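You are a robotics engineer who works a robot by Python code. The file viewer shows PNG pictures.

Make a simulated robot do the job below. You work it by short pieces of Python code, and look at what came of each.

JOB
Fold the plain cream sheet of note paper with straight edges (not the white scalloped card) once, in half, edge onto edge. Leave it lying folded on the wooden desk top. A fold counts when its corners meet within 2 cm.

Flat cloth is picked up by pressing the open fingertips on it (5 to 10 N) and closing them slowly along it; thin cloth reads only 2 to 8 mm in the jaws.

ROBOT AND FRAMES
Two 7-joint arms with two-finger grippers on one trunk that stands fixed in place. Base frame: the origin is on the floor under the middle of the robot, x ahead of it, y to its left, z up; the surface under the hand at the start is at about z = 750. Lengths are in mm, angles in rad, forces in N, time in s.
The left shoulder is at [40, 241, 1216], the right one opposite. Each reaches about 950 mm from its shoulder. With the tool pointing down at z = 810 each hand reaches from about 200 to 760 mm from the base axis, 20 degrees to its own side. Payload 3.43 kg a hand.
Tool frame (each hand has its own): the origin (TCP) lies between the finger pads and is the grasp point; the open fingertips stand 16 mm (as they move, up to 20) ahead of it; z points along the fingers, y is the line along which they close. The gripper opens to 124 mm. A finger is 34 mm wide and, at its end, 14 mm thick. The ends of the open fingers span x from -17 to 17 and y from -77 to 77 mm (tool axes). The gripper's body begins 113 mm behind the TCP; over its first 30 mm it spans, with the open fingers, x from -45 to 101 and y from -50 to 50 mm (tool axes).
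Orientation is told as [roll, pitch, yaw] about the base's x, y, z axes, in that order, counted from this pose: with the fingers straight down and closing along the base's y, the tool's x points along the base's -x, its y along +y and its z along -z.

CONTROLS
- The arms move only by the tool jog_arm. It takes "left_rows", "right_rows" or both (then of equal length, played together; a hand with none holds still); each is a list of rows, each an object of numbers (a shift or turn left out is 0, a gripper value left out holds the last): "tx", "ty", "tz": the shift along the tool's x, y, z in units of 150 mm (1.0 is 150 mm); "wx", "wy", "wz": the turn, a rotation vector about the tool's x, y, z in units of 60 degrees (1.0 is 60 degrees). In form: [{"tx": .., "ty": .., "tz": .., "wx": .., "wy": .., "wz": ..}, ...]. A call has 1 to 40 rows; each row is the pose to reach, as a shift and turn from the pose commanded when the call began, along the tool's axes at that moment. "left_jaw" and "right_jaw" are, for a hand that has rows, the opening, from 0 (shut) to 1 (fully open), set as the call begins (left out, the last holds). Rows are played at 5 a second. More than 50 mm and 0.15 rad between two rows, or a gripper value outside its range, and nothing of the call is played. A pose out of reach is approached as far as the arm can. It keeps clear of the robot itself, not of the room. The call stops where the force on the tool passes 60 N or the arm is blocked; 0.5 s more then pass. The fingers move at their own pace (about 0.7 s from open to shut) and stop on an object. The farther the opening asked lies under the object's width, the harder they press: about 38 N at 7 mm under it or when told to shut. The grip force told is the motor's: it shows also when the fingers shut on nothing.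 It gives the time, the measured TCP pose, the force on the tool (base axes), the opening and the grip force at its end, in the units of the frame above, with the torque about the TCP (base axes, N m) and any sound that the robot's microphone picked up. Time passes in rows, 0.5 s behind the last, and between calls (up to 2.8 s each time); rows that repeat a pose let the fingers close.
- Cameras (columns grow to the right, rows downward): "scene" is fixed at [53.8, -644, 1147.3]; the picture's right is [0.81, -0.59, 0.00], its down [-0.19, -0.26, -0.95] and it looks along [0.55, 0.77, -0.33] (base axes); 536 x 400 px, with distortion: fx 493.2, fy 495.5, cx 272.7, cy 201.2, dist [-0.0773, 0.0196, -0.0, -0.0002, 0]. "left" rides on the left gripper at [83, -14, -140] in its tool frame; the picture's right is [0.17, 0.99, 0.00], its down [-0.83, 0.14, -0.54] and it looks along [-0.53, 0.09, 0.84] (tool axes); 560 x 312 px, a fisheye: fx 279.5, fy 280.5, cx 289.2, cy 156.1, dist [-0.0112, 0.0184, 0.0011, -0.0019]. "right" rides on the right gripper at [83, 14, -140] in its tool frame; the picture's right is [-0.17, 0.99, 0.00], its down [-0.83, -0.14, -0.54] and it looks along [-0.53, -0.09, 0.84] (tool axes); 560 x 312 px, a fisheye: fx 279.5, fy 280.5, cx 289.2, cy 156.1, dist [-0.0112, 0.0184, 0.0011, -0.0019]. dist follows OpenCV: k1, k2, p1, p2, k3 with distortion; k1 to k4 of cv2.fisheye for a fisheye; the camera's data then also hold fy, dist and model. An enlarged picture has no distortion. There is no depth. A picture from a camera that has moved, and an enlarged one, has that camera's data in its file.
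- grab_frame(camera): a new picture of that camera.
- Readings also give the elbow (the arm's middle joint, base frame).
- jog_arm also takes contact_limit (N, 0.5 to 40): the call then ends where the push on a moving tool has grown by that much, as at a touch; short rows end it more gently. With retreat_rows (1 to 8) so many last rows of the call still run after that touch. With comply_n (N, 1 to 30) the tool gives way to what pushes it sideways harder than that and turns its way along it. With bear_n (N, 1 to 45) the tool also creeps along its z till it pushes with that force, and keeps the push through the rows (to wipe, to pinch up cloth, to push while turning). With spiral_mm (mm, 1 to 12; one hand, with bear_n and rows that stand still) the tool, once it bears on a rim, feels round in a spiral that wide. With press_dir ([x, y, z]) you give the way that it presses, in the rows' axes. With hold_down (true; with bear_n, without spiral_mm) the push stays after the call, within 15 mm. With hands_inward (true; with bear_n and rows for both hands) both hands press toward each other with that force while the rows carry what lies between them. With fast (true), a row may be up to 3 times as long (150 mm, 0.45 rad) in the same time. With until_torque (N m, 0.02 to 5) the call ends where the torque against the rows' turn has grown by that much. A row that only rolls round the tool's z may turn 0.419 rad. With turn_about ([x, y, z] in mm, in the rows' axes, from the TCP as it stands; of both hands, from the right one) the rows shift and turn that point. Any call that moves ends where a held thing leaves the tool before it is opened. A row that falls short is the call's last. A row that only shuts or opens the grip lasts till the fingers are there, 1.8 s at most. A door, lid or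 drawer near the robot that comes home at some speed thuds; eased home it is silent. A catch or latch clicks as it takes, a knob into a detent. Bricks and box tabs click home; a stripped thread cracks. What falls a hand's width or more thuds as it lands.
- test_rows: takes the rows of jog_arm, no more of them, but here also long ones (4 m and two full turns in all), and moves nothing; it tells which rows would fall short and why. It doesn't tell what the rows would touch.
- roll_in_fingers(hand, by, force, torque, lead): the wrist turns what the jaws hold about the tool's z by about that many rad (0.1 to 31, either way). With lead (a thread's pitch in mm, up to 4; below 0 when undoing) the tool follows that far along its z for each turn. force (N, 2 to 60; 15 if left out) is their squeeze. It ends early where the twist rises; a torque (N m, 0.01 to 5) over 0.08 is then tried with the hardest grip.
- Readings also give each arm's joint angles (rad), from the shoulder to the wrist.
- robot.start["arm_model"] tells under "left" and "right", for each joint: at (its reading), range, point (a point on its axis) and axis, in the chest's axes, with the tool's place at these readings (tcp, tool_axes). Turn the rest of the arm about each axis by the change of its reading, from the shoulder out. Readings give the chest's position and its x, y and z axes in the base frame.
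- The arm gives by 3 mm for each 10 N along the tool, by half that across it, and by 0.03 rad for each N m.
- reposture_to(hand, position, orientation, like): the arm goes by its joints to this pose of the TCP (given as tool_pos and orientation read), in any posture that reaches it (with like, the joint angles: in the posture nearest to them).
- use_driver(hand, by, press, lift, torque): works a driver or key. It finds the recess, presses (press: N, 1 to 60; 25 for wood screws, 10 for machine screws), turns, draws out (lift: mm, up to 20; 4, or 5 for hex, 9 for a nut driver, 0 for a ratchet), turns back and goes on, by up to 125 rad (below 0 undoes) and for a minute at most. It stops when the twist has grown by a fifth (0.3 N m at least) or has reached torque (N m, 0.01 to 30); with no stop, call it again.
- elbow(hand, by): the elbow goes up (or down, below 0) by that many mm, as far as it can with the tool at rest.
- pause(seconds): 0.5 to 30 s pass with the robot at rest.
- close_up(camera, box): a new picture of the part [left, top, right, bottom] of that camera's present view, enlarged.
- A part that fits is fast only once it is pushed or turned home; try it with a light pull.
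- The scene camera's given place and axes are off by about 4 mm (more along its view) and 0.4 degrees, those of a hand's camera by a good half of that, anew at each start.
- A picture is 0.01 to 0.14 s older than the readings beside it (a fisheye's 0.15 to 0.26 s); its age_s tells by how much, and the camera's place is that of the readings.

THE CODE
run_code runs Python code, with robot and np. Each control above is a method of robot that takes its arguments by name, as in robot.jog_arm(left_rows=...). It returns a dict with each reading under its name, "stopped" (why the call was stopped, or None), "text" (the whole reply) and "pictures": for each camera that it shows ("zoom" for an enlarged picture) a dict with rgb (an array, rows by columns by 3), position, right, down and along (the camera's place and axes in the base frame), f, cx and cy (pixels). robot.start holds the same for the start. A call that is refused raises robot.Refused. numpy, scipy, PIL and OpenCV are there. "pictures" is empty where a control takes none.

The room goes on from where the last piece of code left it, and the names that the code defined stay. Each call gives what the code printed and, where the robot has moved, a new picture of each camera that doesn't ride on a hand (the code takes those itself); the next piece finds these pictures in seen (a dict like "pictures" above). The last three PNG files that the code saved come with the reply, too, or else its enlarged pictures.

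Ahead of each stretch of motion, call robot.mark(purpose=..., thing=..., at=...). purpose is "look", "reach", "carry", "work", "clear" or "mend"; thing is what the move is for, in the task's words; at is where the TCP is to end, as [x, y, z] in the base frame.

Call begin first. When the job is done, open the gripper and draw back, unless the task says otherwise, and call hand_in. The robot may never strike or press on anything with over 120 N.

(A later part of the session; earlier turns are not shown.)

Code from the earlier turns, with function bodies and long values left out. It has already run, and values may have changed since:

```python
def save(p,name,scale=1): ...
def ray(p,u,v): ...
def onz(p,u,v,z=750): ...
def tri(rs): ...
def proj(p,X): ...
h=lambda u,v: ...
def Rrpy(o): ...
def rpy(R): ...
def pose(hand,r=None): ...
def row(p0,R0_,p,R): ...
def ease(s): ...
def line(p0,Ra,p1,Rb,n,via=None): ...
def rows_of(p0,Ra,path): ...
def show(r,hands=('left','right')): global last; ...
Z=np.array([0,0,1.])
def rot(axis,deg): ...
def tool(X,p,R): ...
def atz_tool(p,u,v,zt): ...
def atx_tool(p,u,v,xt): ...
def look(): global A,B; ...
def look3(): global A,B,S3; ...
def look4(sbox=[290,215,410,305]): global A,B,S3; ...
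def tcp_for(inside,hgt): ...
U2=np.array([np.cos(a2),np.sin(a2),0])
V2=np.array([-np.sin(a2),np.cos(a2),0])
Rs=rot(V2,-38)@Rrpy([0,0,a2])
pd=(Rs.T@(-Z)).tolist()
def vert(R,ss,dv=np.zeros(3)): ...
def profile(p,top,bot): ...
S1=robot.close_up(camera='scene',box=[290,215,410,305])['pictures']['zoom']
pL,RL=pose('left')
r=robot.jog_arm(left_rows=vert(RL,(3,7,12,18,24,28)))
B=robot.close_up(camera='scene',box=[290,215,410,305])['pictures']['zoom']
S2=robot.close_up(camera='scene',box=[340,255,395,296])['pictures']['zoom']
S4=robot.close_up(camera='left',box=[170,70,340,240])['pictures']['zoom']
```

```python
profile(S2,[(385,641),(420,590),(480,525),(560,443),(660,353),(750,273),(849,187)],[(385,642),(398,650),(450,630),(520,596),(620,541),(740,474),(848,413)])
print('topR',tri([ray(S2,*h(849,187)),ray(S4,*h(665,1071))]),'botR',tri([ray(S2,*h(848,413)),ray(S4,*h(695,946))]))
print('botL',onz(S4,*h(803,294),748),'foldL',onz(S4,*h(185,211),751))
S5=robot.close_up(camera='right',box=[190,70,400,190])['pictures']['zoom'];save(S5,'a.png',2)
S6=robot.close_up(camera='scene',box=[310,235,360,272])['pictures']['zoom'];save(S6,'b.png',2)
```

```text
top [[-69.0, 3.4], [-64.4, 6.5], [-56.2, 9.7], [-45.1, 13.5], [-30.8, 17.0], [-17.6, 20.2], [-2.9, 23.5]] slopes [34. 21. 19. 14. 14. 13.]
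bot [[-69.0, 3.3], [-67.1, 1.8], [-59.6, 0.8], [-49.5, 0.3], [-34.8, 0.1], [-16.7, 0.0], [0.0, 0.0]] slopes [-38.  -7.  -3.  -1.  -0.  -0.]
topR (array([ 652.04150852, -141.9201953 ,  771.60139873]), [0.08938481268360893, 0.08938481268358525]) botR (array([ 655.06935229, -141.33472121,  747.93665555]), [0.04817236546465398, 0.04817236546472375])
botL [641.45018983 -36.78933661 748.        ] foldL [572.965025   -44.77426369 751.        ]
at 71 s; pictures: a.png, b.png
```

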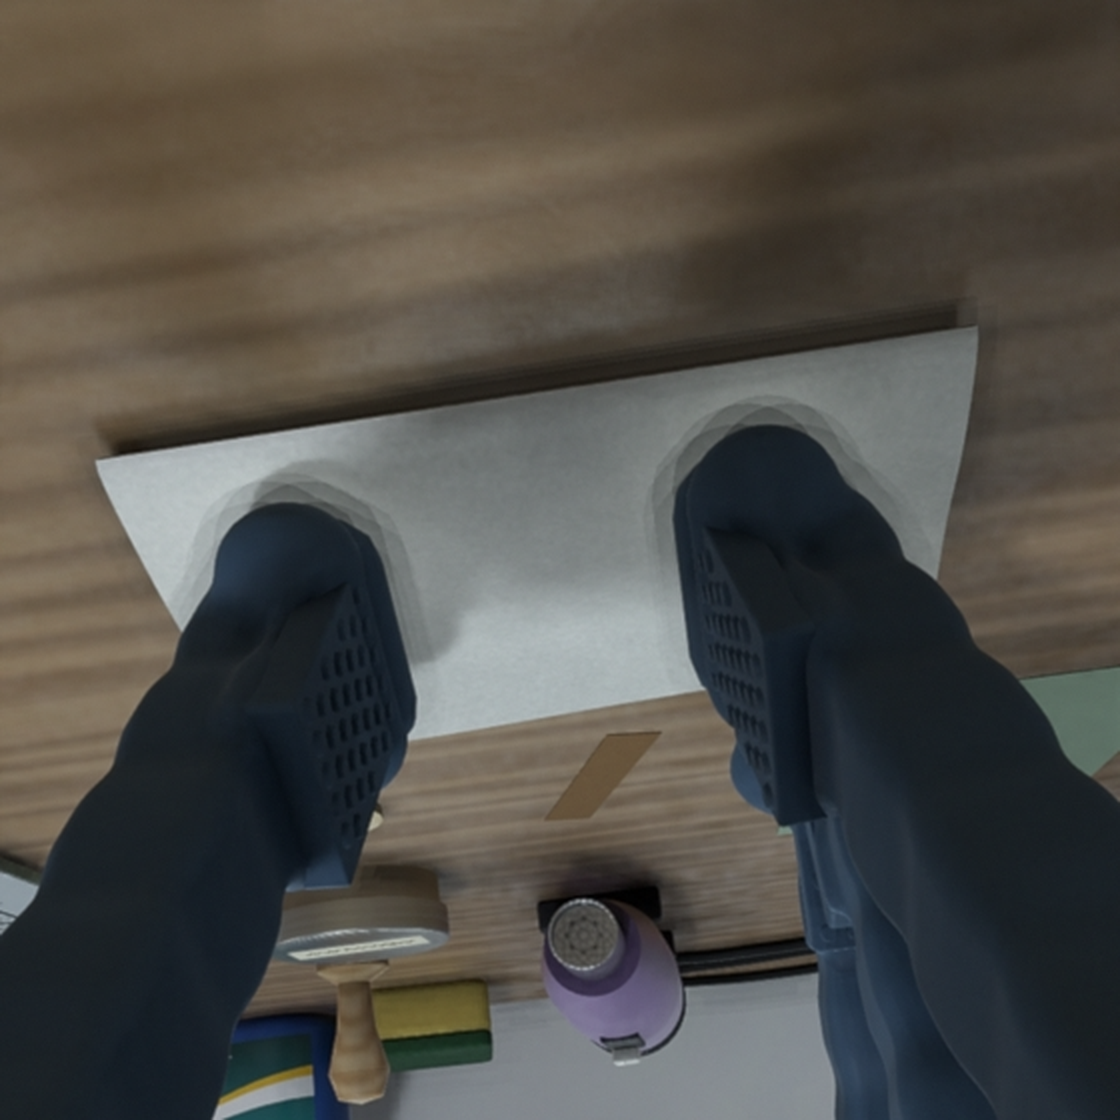

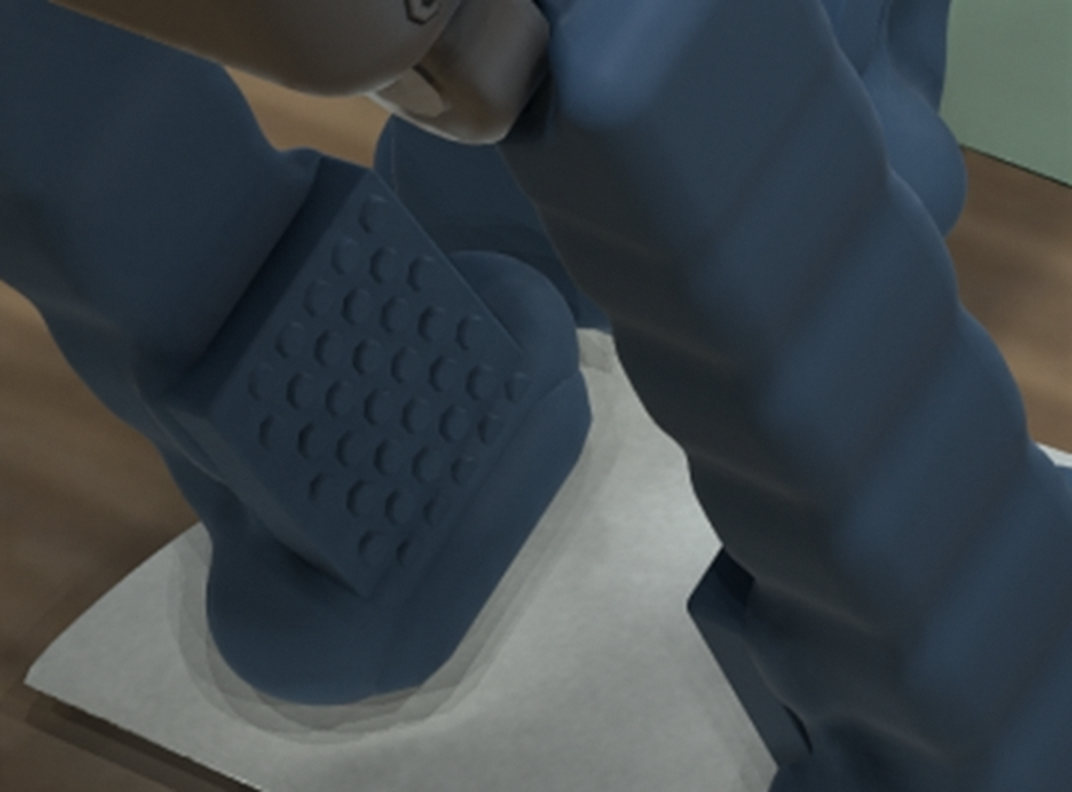

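```python
pR,RR=pose('right')
fR,e=tri([ray(B,*h(621,646)),ray(S5,*h(96,460))]);print('foldR',fR.round(1),e)
fL,e=tri([ray(B,*h(192,453)),ray(S5,*h(978,326)),ray(S4,*h(185,211))]);print('foldL',fL.round(1),e)
mid=(fL+fR)/2;mid[2]=748;print(mid)
ball=np.array([8.5,0,9.5])
Pb=tcp_for(2.5,0);Pb[2]=772.5;print(Pb)
robot.mark(purpose='work',thing='cream sheet of note paper: crease the fold',at=[round(Pb[0]),round(Pb[1]),770])
d=Pb-pR
path=[(pR+d*np.array([.5,.5,0]),RR),(pR+d*np.array([1,1,.1]),RR),(pR+d*np.array([1,1,.55]),RR),(Pb,RR)]
r=robot.jog_arm(right_rows=rows_of(pR,RR,path),right_jaw=0.0);show(r,['right'])
r=robot.jog_arm(right_rows=[{'tz':0}]*8,bear_n=35,press_dir=pd);show(r,['right'])
S1=robot.close_up(camera='scene',box=[300,235,400,305])['pictures']['zoom'];save(S1,'a.png',2)
r=robot.jog_arm(right_rows=vert(Rs,(10,20,28,32)));show(r)
B=robot.close_up(camera='scene',box=[290,215,410,305])['pictures']['zoom'];save(B,'b.png',2)
S2=robot.close_up(camera='scene',box=[340,255,395,296])['pictures']['zoom'];save(S2,'s3.png',2)
```

```text
foldR [ 588.9 -149.5  750.2] [0.9762336436762347, 0.9762336436760933]
foldL [573.1 -42.9 752.3] [1.628787720093857, 2.191078724550476, 1.1947000392610914]
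[580.99438121 -96.18939663 748.        ]
[584.31270028 -95.73484346 772.5       ]
t 71.8 stopped None
right [586.3, -94.4, 772.2] [-0.006, -0.669, 0.138] F [0.6, -1.5, -0.1] T [-0.01, 0.02, 0.0] gap 0.0 gf 34.8
t 73.8 stopped None
right [584.6, -95.0, 770.4] [-0.004, -0.682, 0.138] F [-5.9, -3.4, 33.4] T [-0.03, 0.22, 0.01] gap 0.0 gf 34.9
t 75.1 stopped None
left [642.0, -44.1, 788.9] [0.006, 0.002, -1.456] F [0.1, 1.4, -0.2] T [0.02, 0.0, 0.0] gap 0.2 gf 36.1
right [584.0, -94.9, 786.1] [-0.005, -0.671, 0.138] F [-0.2, 0.3, -0.8] T [0.03, 0.03, -0.02] gap 0.0 gf 34.7
at 75 s; pictures: scene, a.png, b.png, s3.png
```

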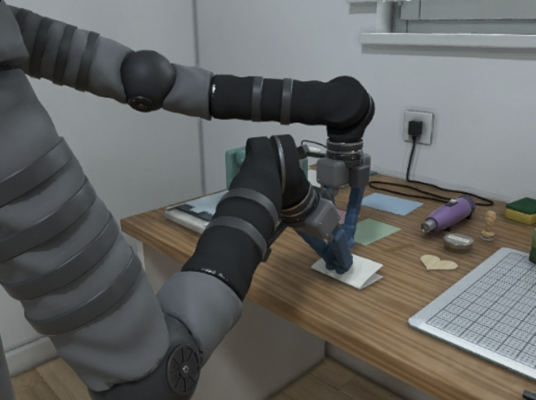

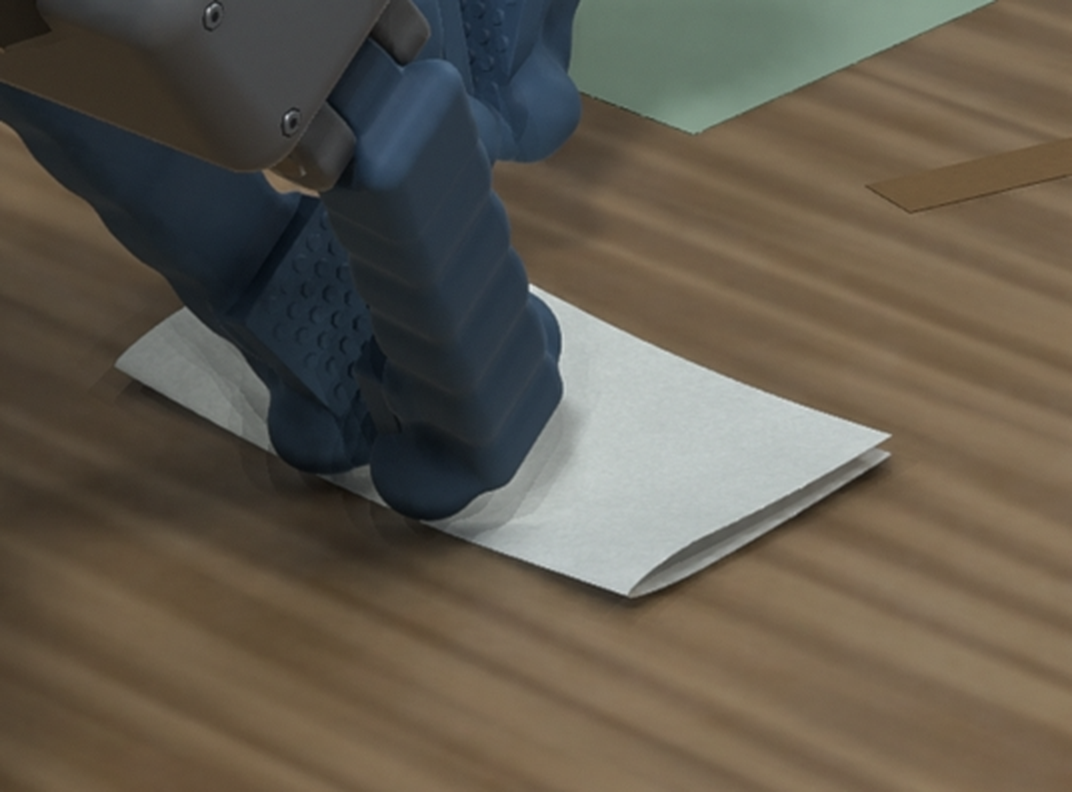

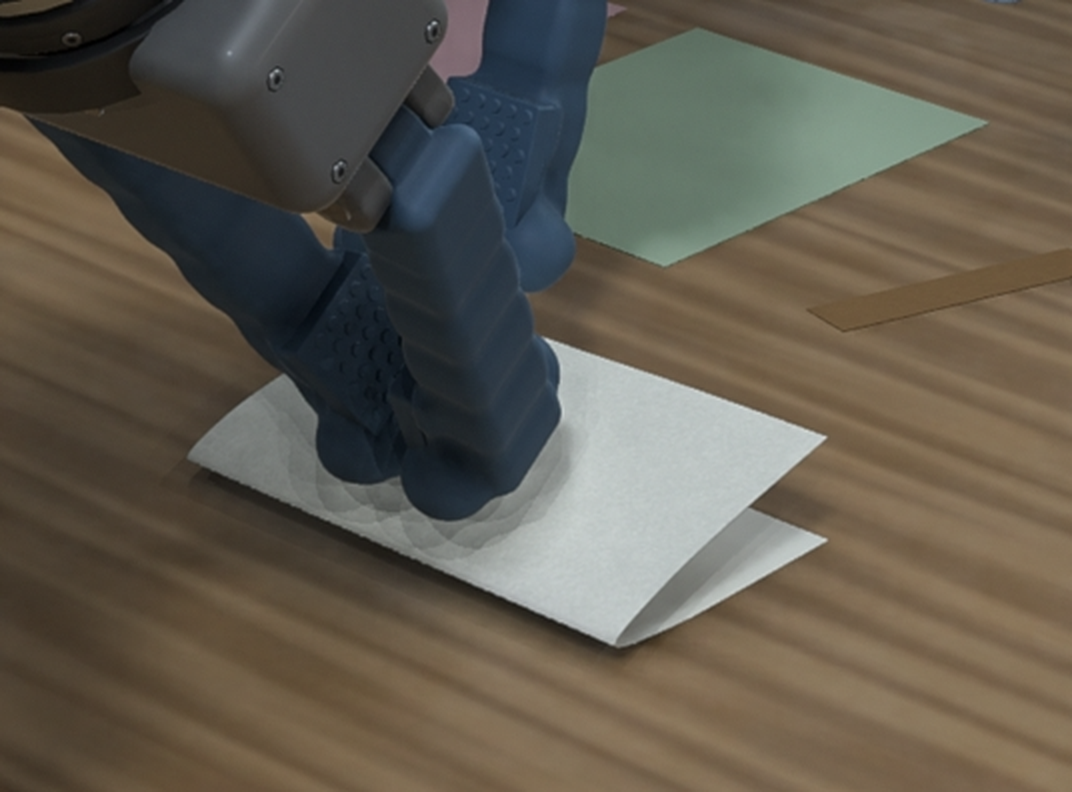

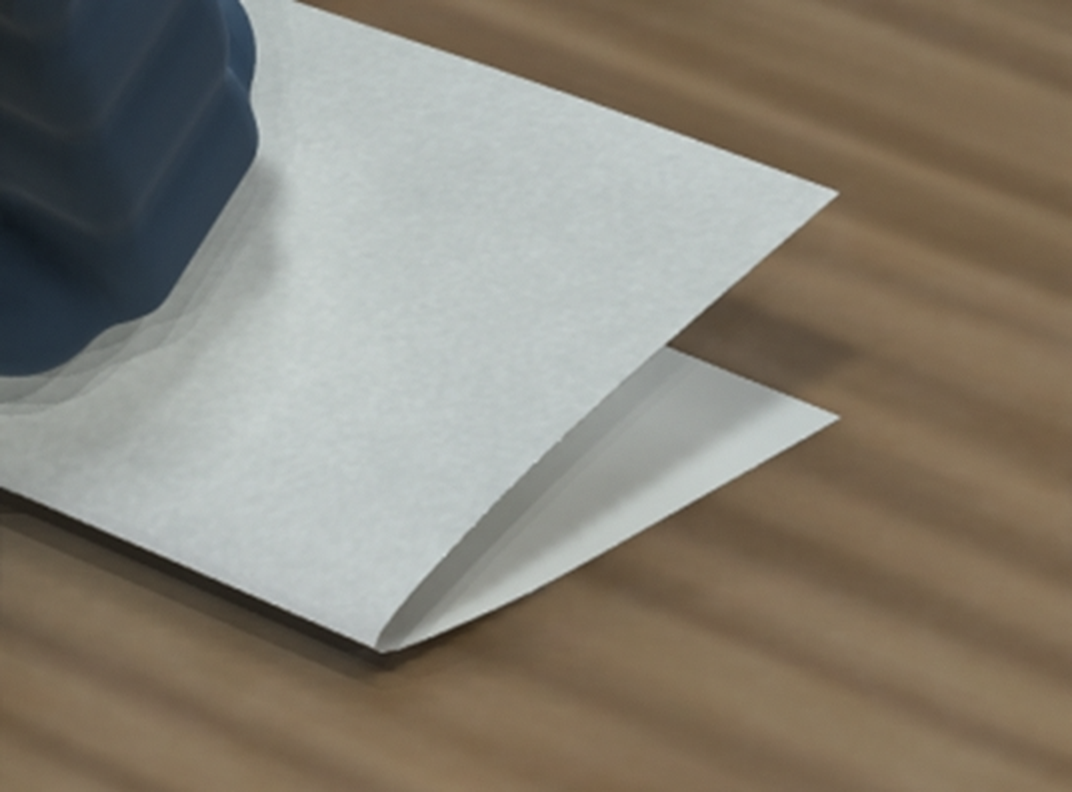

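```python
def gapR(p):
    # automatic: rightmost tips of the two layers are read by eye; this only saves the view
    save(p,'s3.png',2)
pR,RR=pose('right')
Pb=tcp_for(13.0,0)-0.8*U2;Pb[2]=772.5;print(Pb)
robot.mark(purpose='work',thing='cream sheet of note paper: crease the fold',at=[round(Pb[0]),round(Pb[1]),770])
d=Pb-pR
path=[(pR+d*np.array([.5,.5,-.1]),RR),(pR+d*np.array([1,1,.05]),RR),(pR+d*np.array([1,1,.55]),RR),(Pb,RR)]
r=robot.jog_arm(right_rows=rows_of(pR,RR,path));show(r,['right'])
r=robot.jog_arm(right_rows=[{'tz':0}]*8,bear_n=35,press_dir=pd);show(r,['right'])
S1=robot.close_up(camera='scene',box=[300,235,400,305])['pictures']['zoom'];save(S1,'a.png',2)
r=robot.jog_arm(right_rows=vert(Rs,(10,21,31,37)));show(r)
S4=robot.close_up(camera='left',box=[170,70,340,240])['pictures']['zoom'];save(S4,'b.png',2)
S2=robot.close_up(camera='scene',box=[340,255,395,296])['pictures']['zoom'];save(S2,'s3.png',2)
```

```text
[593.92295433 -94.4184024  772.5       ]
t 76.5 stopped None
right [595.2, -94.3, 772.6] [-0.005, -0.671, 0.138] F [0.6, -0.1, -0.5] T [0.01, -0.01, -0.01] gap 0.0 gf 34.3
t 78.2 stopped None
right [594.8, -94.6, 771.0] [-0.003, -0.685, 0.136] F [-6.3, -3.8, 34.9] T [-0.01, 0.21, 0.01] gap 0.0 gf 34.5
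t 79.6 stopped None
left [641.2, -43.7, 789.7] [0.005, -0.001, -1.455] F [0.2, 0.1, -0.1] T [0.01, -0.03, -0.01] gap 0.2 gf 36.0
right [594.2, -94.3, 789.2] [-0.004, -0.67, 0.138] F [0.2, -0.6, 0.0] T [0.01, 0.02, 0.03] gap 0.0 gf 35.1
at 80 s; pictures: scene, a.png, b.png, s3.png
```

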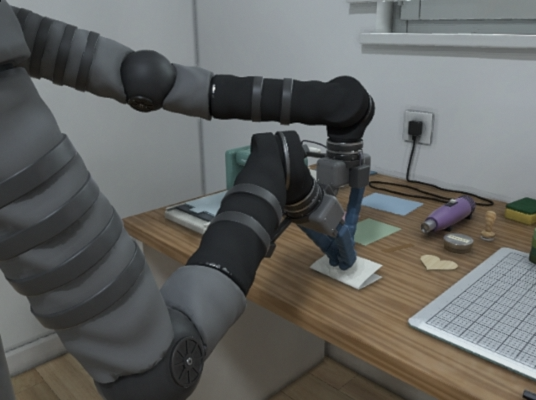

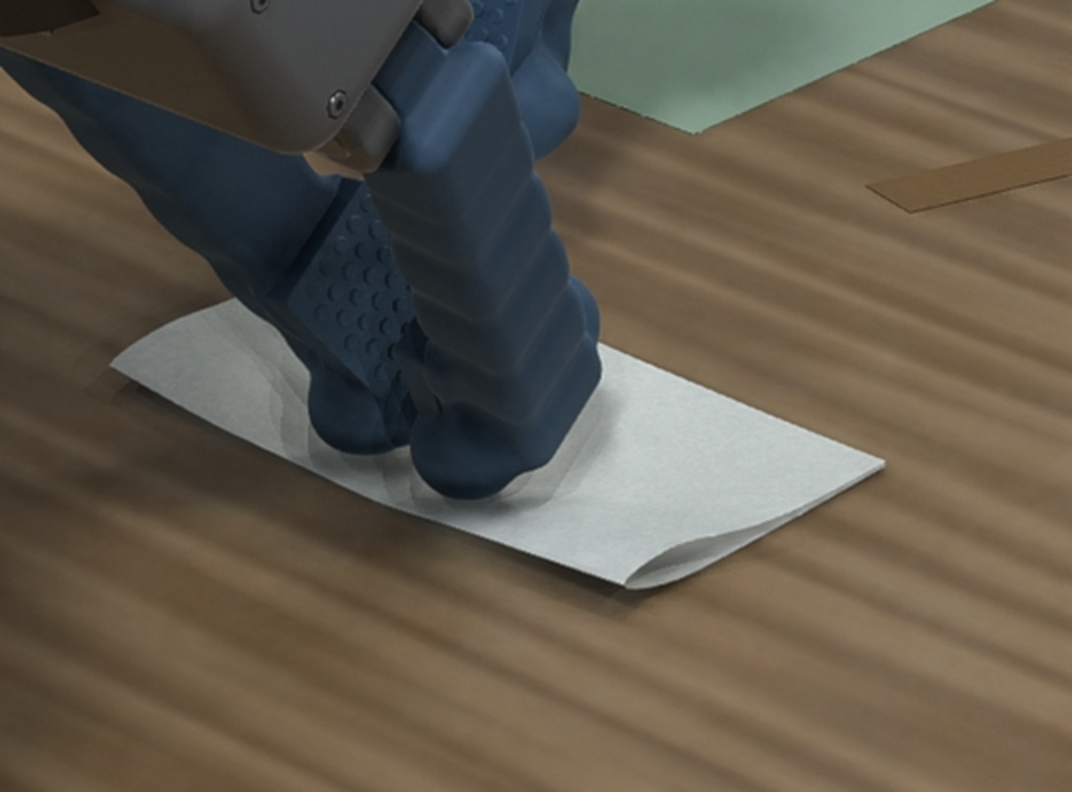

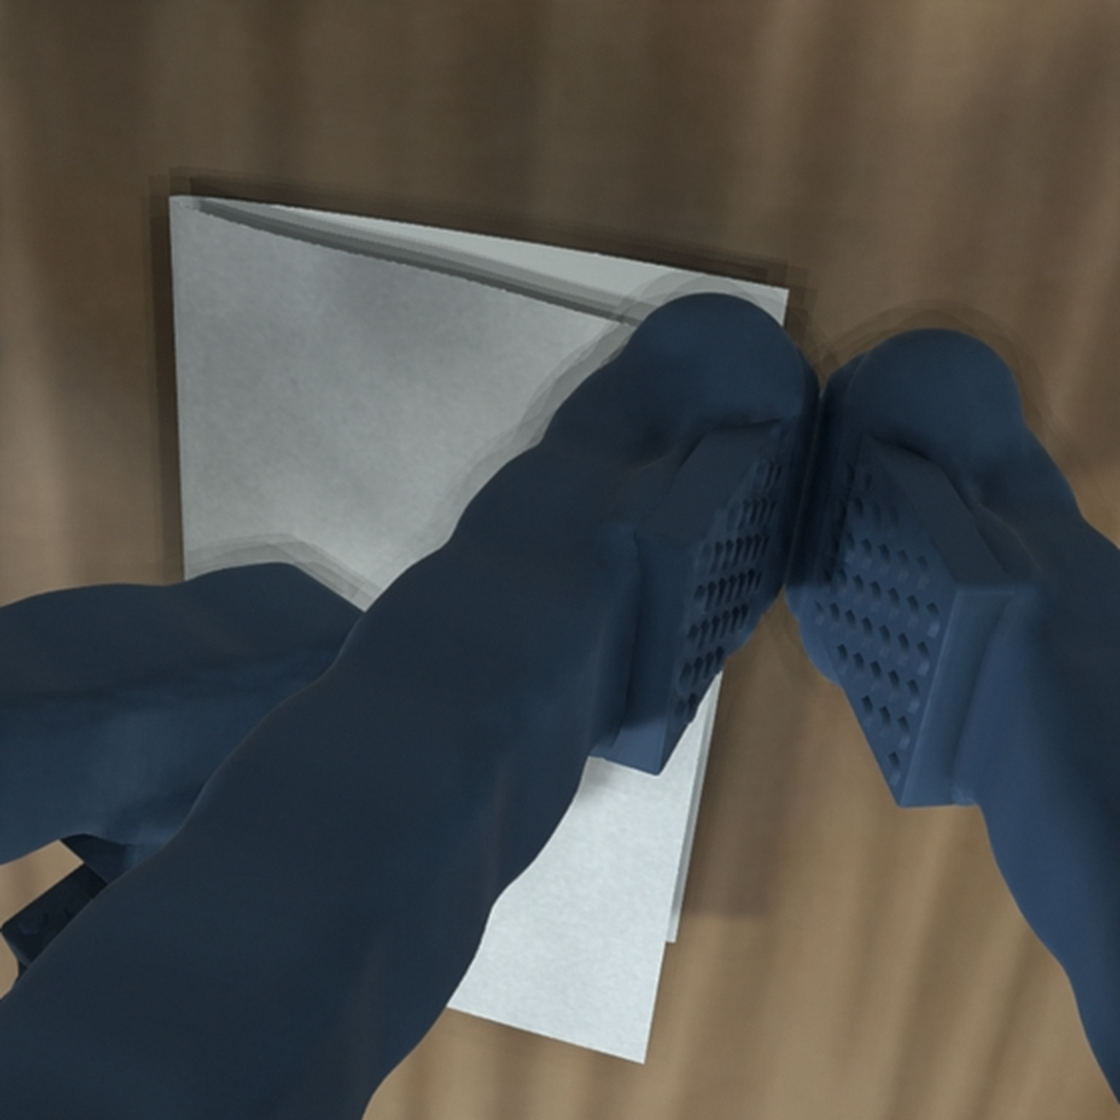

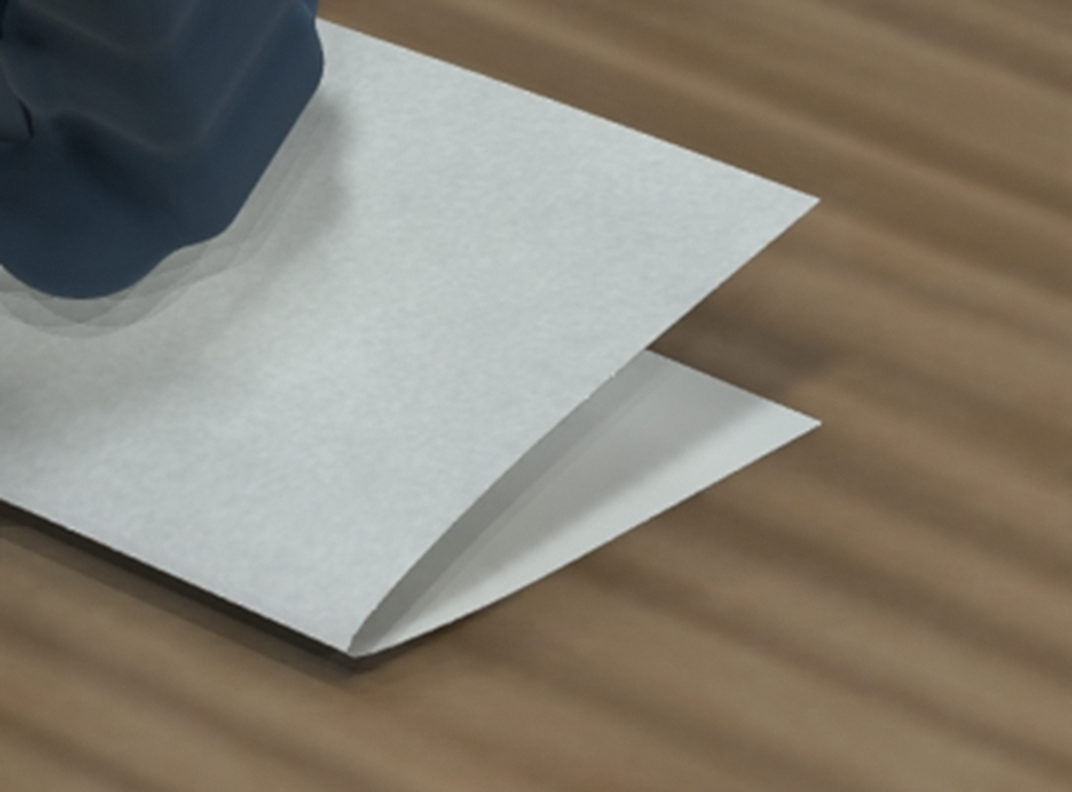

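```python
def profile2(p,b0,b1,top,bot,zb=748):
    a=onz(p,*h(*b0),zb);b=onz(p,*h(*b1),zb)
    u=(b-a)/np.linalg.norm(b-a);v=np.cross(Z,u)
    def onv(uu,vv):
        o,d=ray(p,*h(uu,vv));t=((b-o)@v)/(d@v);X=o+t*d;return np.array([(X-b)@u,X[2]-b[2]])
    print('edge dir',np.degrees(np.arctan2(u[1],u[0])).round(1),'corner',b.round(1))
    for nm,pts in (('top',top),('bot',bot)):
        q=np.array([onv(*x) for x in pts]);d=np.diff(q,axis=0)
        print(nm,q.round(1).tolist(),'slopes',np.degrees(np.arctan2(d[:,1],d[:,0])).round(0))
S7=robot.close_up(camera='left',box=[195,90,300,150])['pictures']['zoom'];save(S7,'a.png',2)
S8=robot.close_up(camera='scene',box=[305,243,350,276])['pictures']['zoom'];save(S8,'b.png',2)
profile2(S4,(450,235),(789,290),[(171,199),(230,222),(300,245),(450,280),(600,315),(638,325)],[(170,196),(200,196),(300,210),(450,235),(600,260)])
profile(S2,[(349,650),(385,598),(450,529),(520,459),(620,370),(720,285),(820,200)],[(349,651),(360,658),(420,636),(500,598),(600,544),(720,479),(821,423)])
```

```text
edge dir 6.0 corner [639.7 -36.6 748. ]
top [[-68.9, 2.6], [-61.6, 6.2], [-53.3, 9.3], [-36.8, 12.1], [-20.5, 14.9], [-16.3, 15.9]] slopes [26. 21. 10. 10. 13.]
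bot [[-69.3, 1.8], [-66.4, 0.4], [-55.6, -0.2], [-38.9, 0.0], [-21.8, 0.2]] slopes [-25.  -3.   1.   1.]
top [[-70.0, 3.9], [-65.3, 7.1], [-56.4, 10.4], [-46.7, 13.5], [-32.5, 17.0], [-17.9, 20.1], [-3.1, 23.3]] slopes [34. 20. 18. 14. 12. 12.]
bot [[-70.0, 3.8], [-68.3, 2.5], [-59.8, 1.4], [-48.2, 0.6], [-33.6, 0.4], [-15.6, 0.1], [-0.0, 0.0]] slopes [-38.  -8.  -4.  -1.  -1.  -0.]
at 80 s; pictures: a.png, b.png
```

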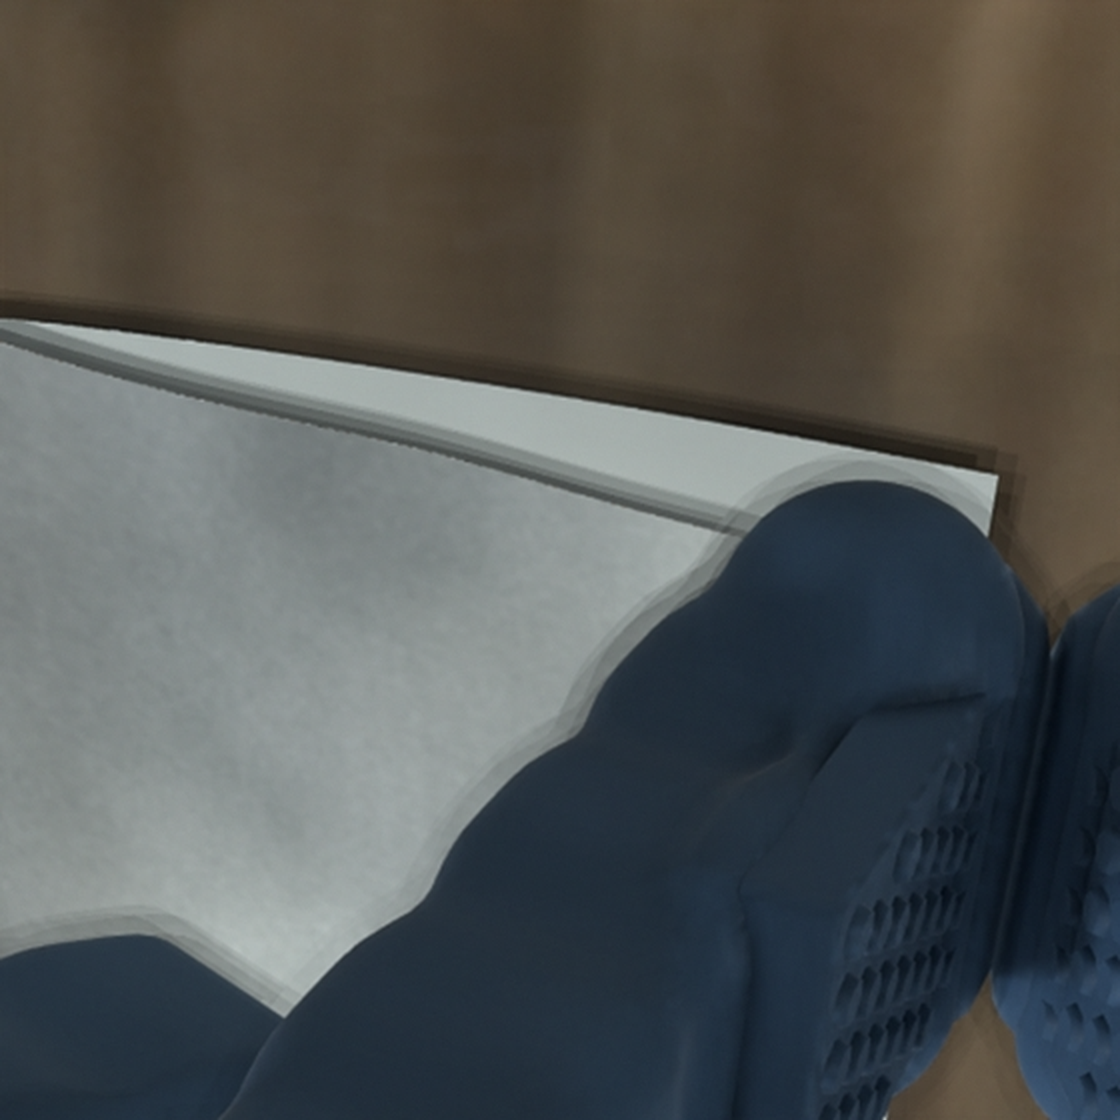

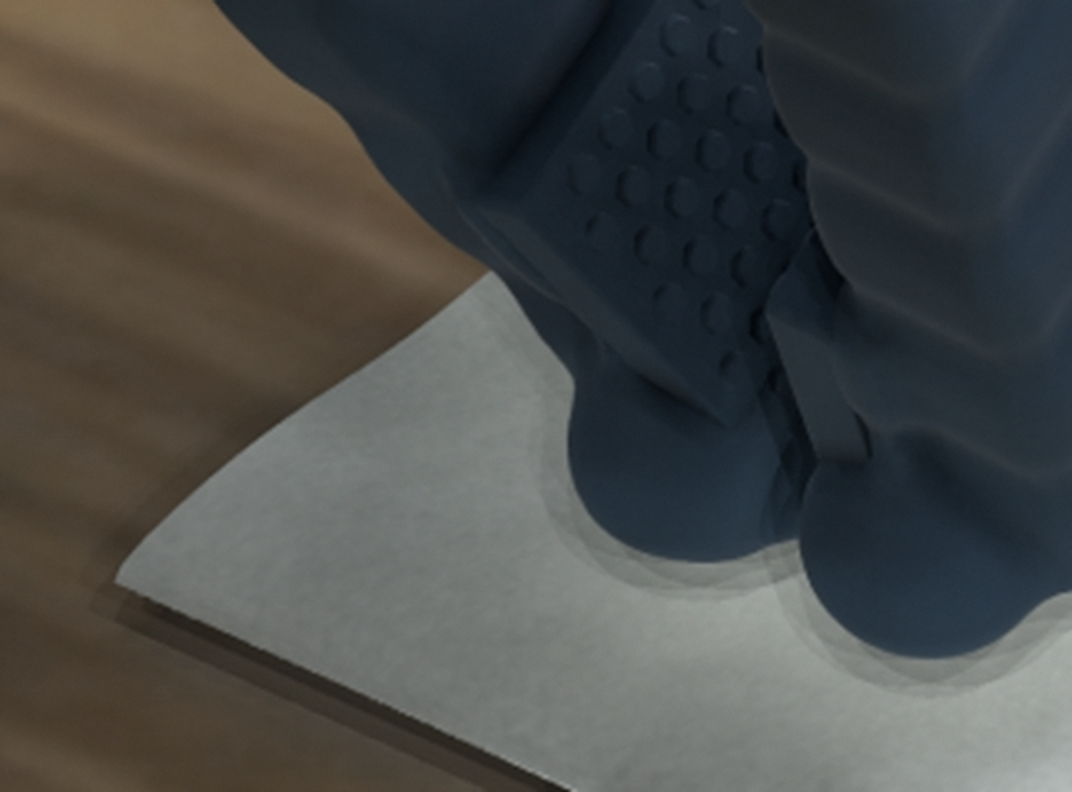

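```python
pR,RR=pose('right');pL,RL=pose('left')
S5=robot.close_up(camera='right',box=[190,70,400,190])['pictures']['zoom']
bR,e=tri([ray(S2,*h(821,423)),ray(S4,*h(676,942))]);print('botR',bR.round(1),e)
bL=onz(S4,*h(789,290),748);print('botL',bL.round(1))
fL,e=tri([ray(S8,*h(115,581)),ray(S4,*h(170,196))]);print('foldL',fL.round(1),e)
d=bL-bR;a2=np.arctan2(-d[0],d[1]);print(np.degrees(a2))
U2=np.array([np.cos(a2),np.sin(a2),0]);V2=np.array([-np.sin(a2),np.cos(a2),0])
mid=(bL+bR)/2-69.8*U2;mid[2]=748;print('mid',mid.round(1))
ball=np.array([8.5,0,12])
Pb=tcp_for(34,0)-4*V2;Pb[2]=775.5
Pa=Pb.copy();Pa[2]=797
PL2=np.array([628.,52,835])
pathL=line(pL,RL,PL2,RL,6,via=[641,-25,825]);pathL+=[pathL[-1]]*5
pathR=[(pR,RR)]*2+line(pR,RR,Pa,RR,4,via=pR+[6,0,10])+line(Pa,RR,Pb,RR,5)
print(Pa,Pb,robot.test_rows(right_rows=rows_of(pR,RR,pathR),left_rows=rows_of(pL,RL,pathL))['text'])
```

```text
botR [ 652.  -141.1  747.9] [0.16978395206028749, 0.16978395206033153]
botL [639.7 -36.6 748. ]
foldL [570.7 -43.3 750.5] [0.3591643821899228, 0.35916438218996777]
6.706073912682957
mid [576.5 -97.  748. ]
[610.03635099 -97.10187193 797.        ] [610.03635099 -97.10187193 775.5       ] every row is in reach
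at 80 s; pictures: scene, 170_zoom.png
```

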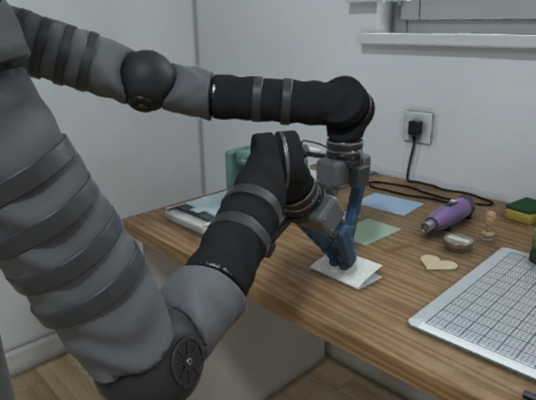

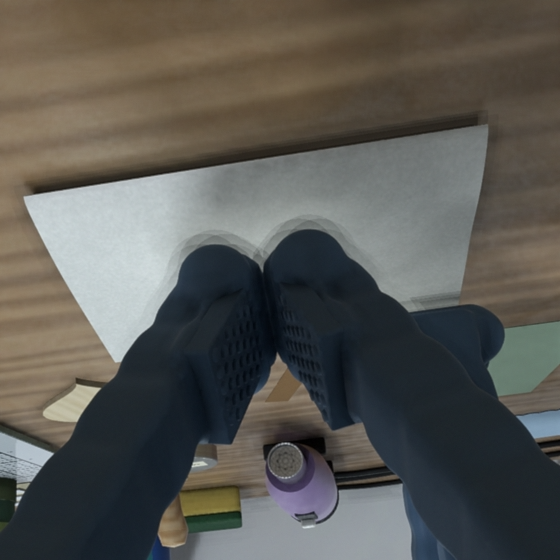

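```python
robot.mark(purpose='reach',thing='cream sheet of note paper: top half',at=Pa.round(0).tolist())
r=robot.jog_arm(right_rows=rows_of(pR,RR,pathR[:6]),left_rows=rows_of(pL,RL,pathL[:6]),right_jaw=0.29);show(r)
def look5():
    global B,S2,S4
    B=robot.close_up(camera='scene',box=[295,225,405,307])['pictures']['zoom'];save(B,'b.png',2)
    S2=robot.close_up(camera='scene',box=[340,255,395,296])['pictures']['zoom'];save(S2,'s3.png',2)
    Lf=robot.grab_frame(camera='left')['pictures']['left']
    q=np.array([proj(Lf,mid+a*U2+b*V2+c*Z) for a in (-12,80) for b in (-60,60) for c in (0,28)])
    bx=[max(0,q[:,0].min()),max(0,q[:,1].min()),min(559,q[:,0].max()),min(311,q[:,1].max())]
    S4=robot.close_up(camera='left',box=[int(x) for x in bx])['pictures']['zoom'];save(S4,'a.png',2)
look5()
```

```text
t 81.2 stopped None
left [629.1, 50.5, 835.3] [0.005, 0.003, -1.456] F [-0.7, 0.4, 0.6] T [-0.01, 0.04, 0.0] gap 0.2 gf 35.7
right [611.1, -96.8, 796.9] [-0.004, -0.67, 0.138] F [0.7, -0.4, -0.6] T [-0.02, 0.01, -0.01] gap 36.1 gf 0.1
at 81 s; pictures: scene, b.png, s3.png, a.png
```

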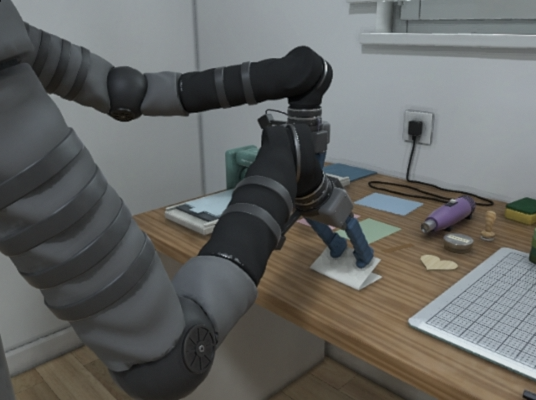

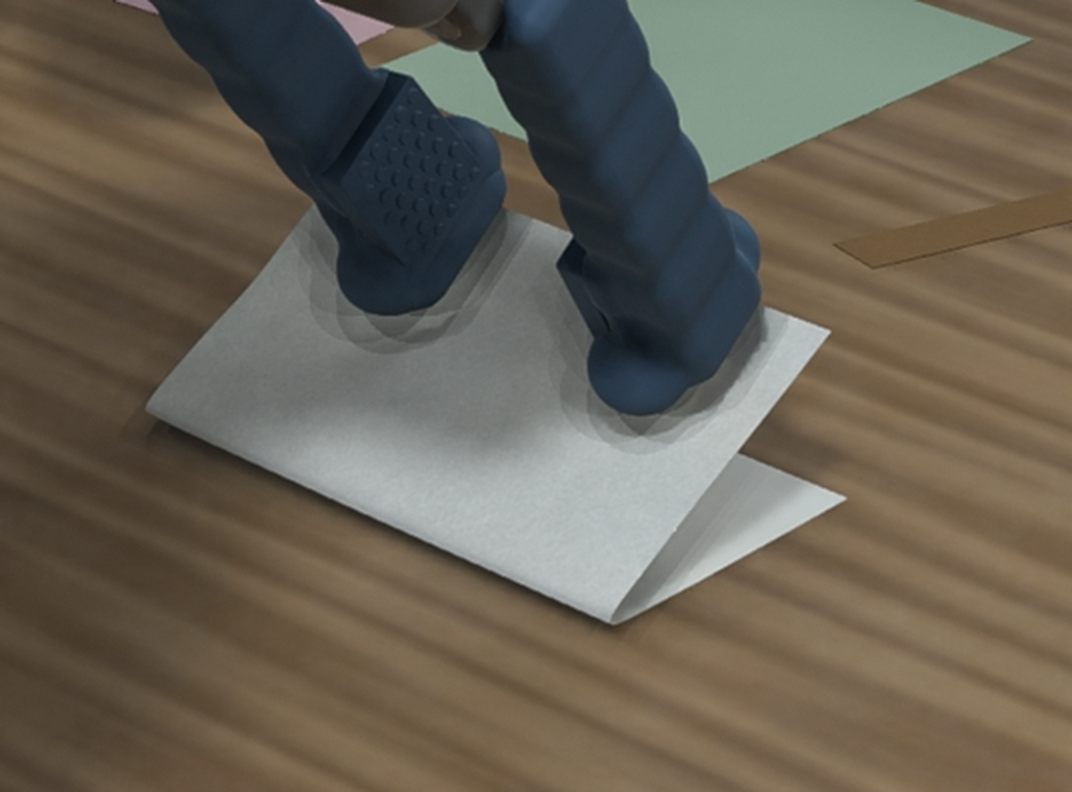

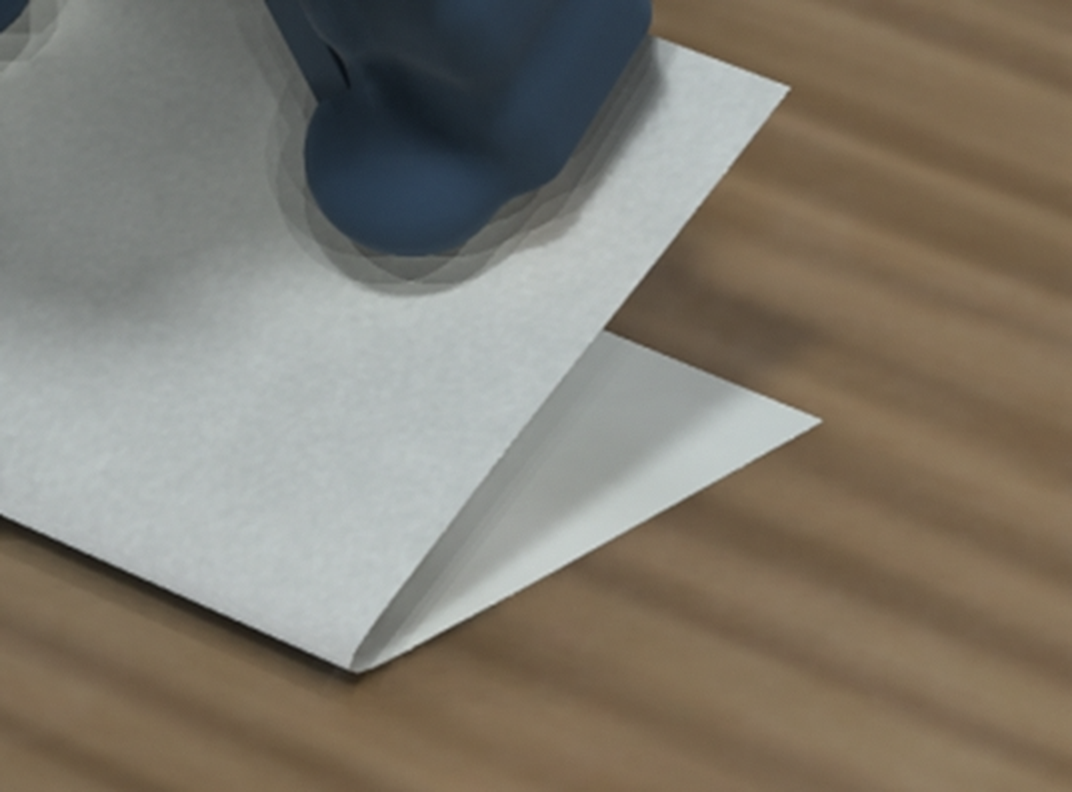

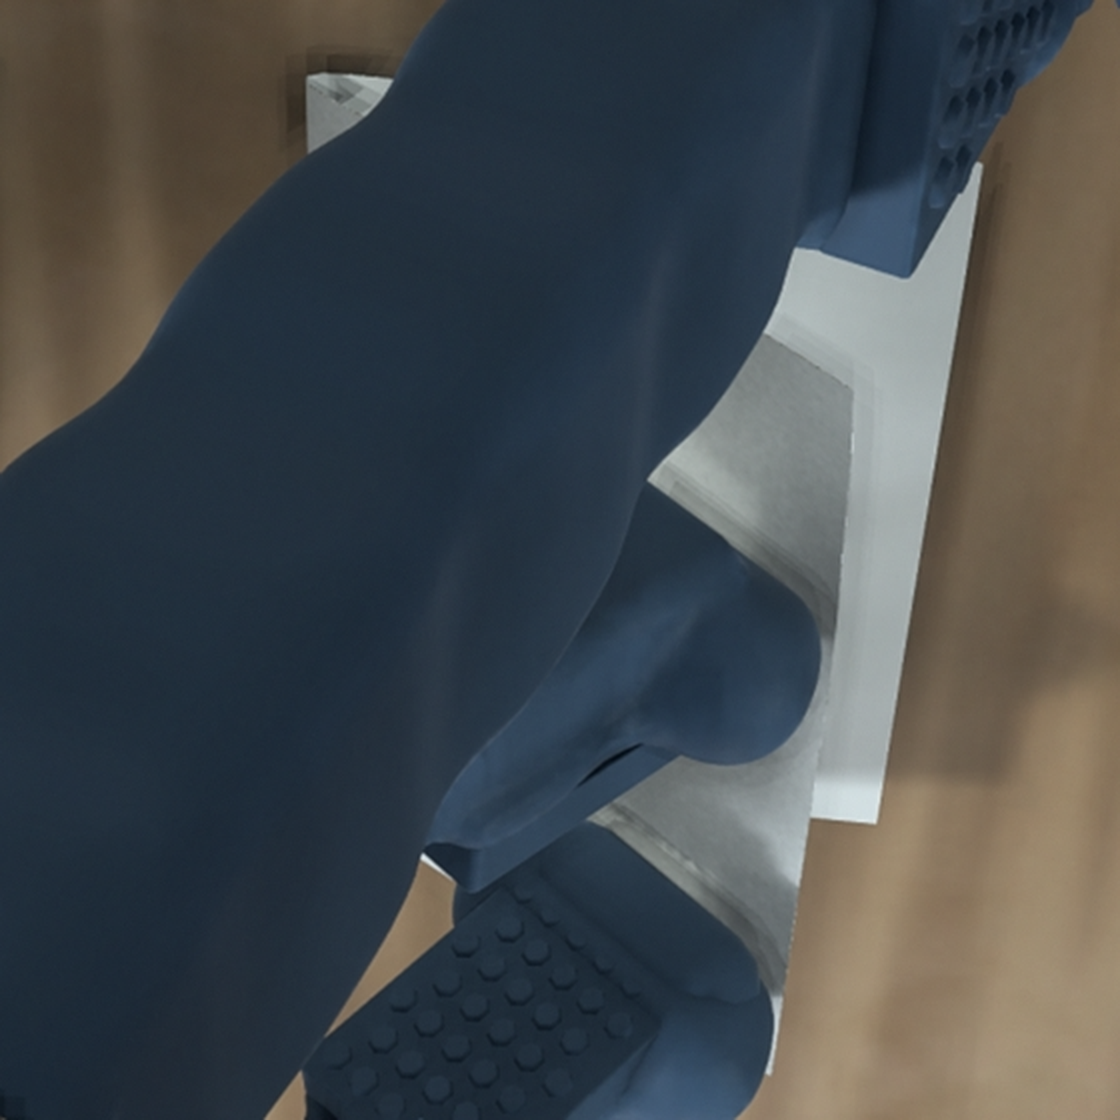

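```python
profile(S2,[(351,665),(365,636),(400,588),(470,494),(550,393),(650,268),(720,179),(790,88)],[(351,667),(358,673),(420,640),(520,587),(680,499),(822,421)])
print(tri([ray(S2,*h(790,88)),ray(S4,*h(772,1075))]),tri([ray(S2,*h(822,421)),ray(S4,*h(877,823))]))
for z in (778,781,784): print(onz(S4,*h(854,390),z))
print(onz(S4,*h(983,165),748))
S5=robot.close_up(camera='right',box=[190,50,400,190])['pictures']['zoom'];save(S5,'a.png',2)
S8=robot.close_up(camera='scene',box=[305,243,350,276])['pictures']['zoom'];save(S8,'b.png',2)
S9=robot.close_up(camera='scene',box=[345,272,375,294])['pictures']['zoom'];save(S9,'s3.png',2)
```

```text
top [[-67.9, 1.0], [-66.2, 3.1], [-61.6, 6.0], [-52.5, 11.7], [-41.9, 17.6], [-28.4, 25.0], [-18.8, 30.4], [-9.2, 36.0]] slopes [51. 33. 32. 29. 29. 29. 30.]
bot [[-67.9, 0.8], [-66.8, -0.2], [-58.3, -0.3], [-44.3, -0.3], [-21.2, -0.2], [-0.0, 0.0]] slopes [-43.  -0.  -0.   0.   0.]
(array([ 643.42247099, -141.57745058,  783.56058494]), [0.0075898544503481035, 0.007589854450391793]) (array([ 652.68071558, -140.27631171,  747.30431754]), [0.12995443368197834, 0.12995443368175583])
[629.80072648 -43.39993005 778.        ]
[629.42934503 -40.71475537 781.        ]
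[629.05796357 -38.02958068 784.        ]
[639.45175181 -36.17562106 748.        ]
at 81 s; pictures: a.png, b.png, s3.png
```

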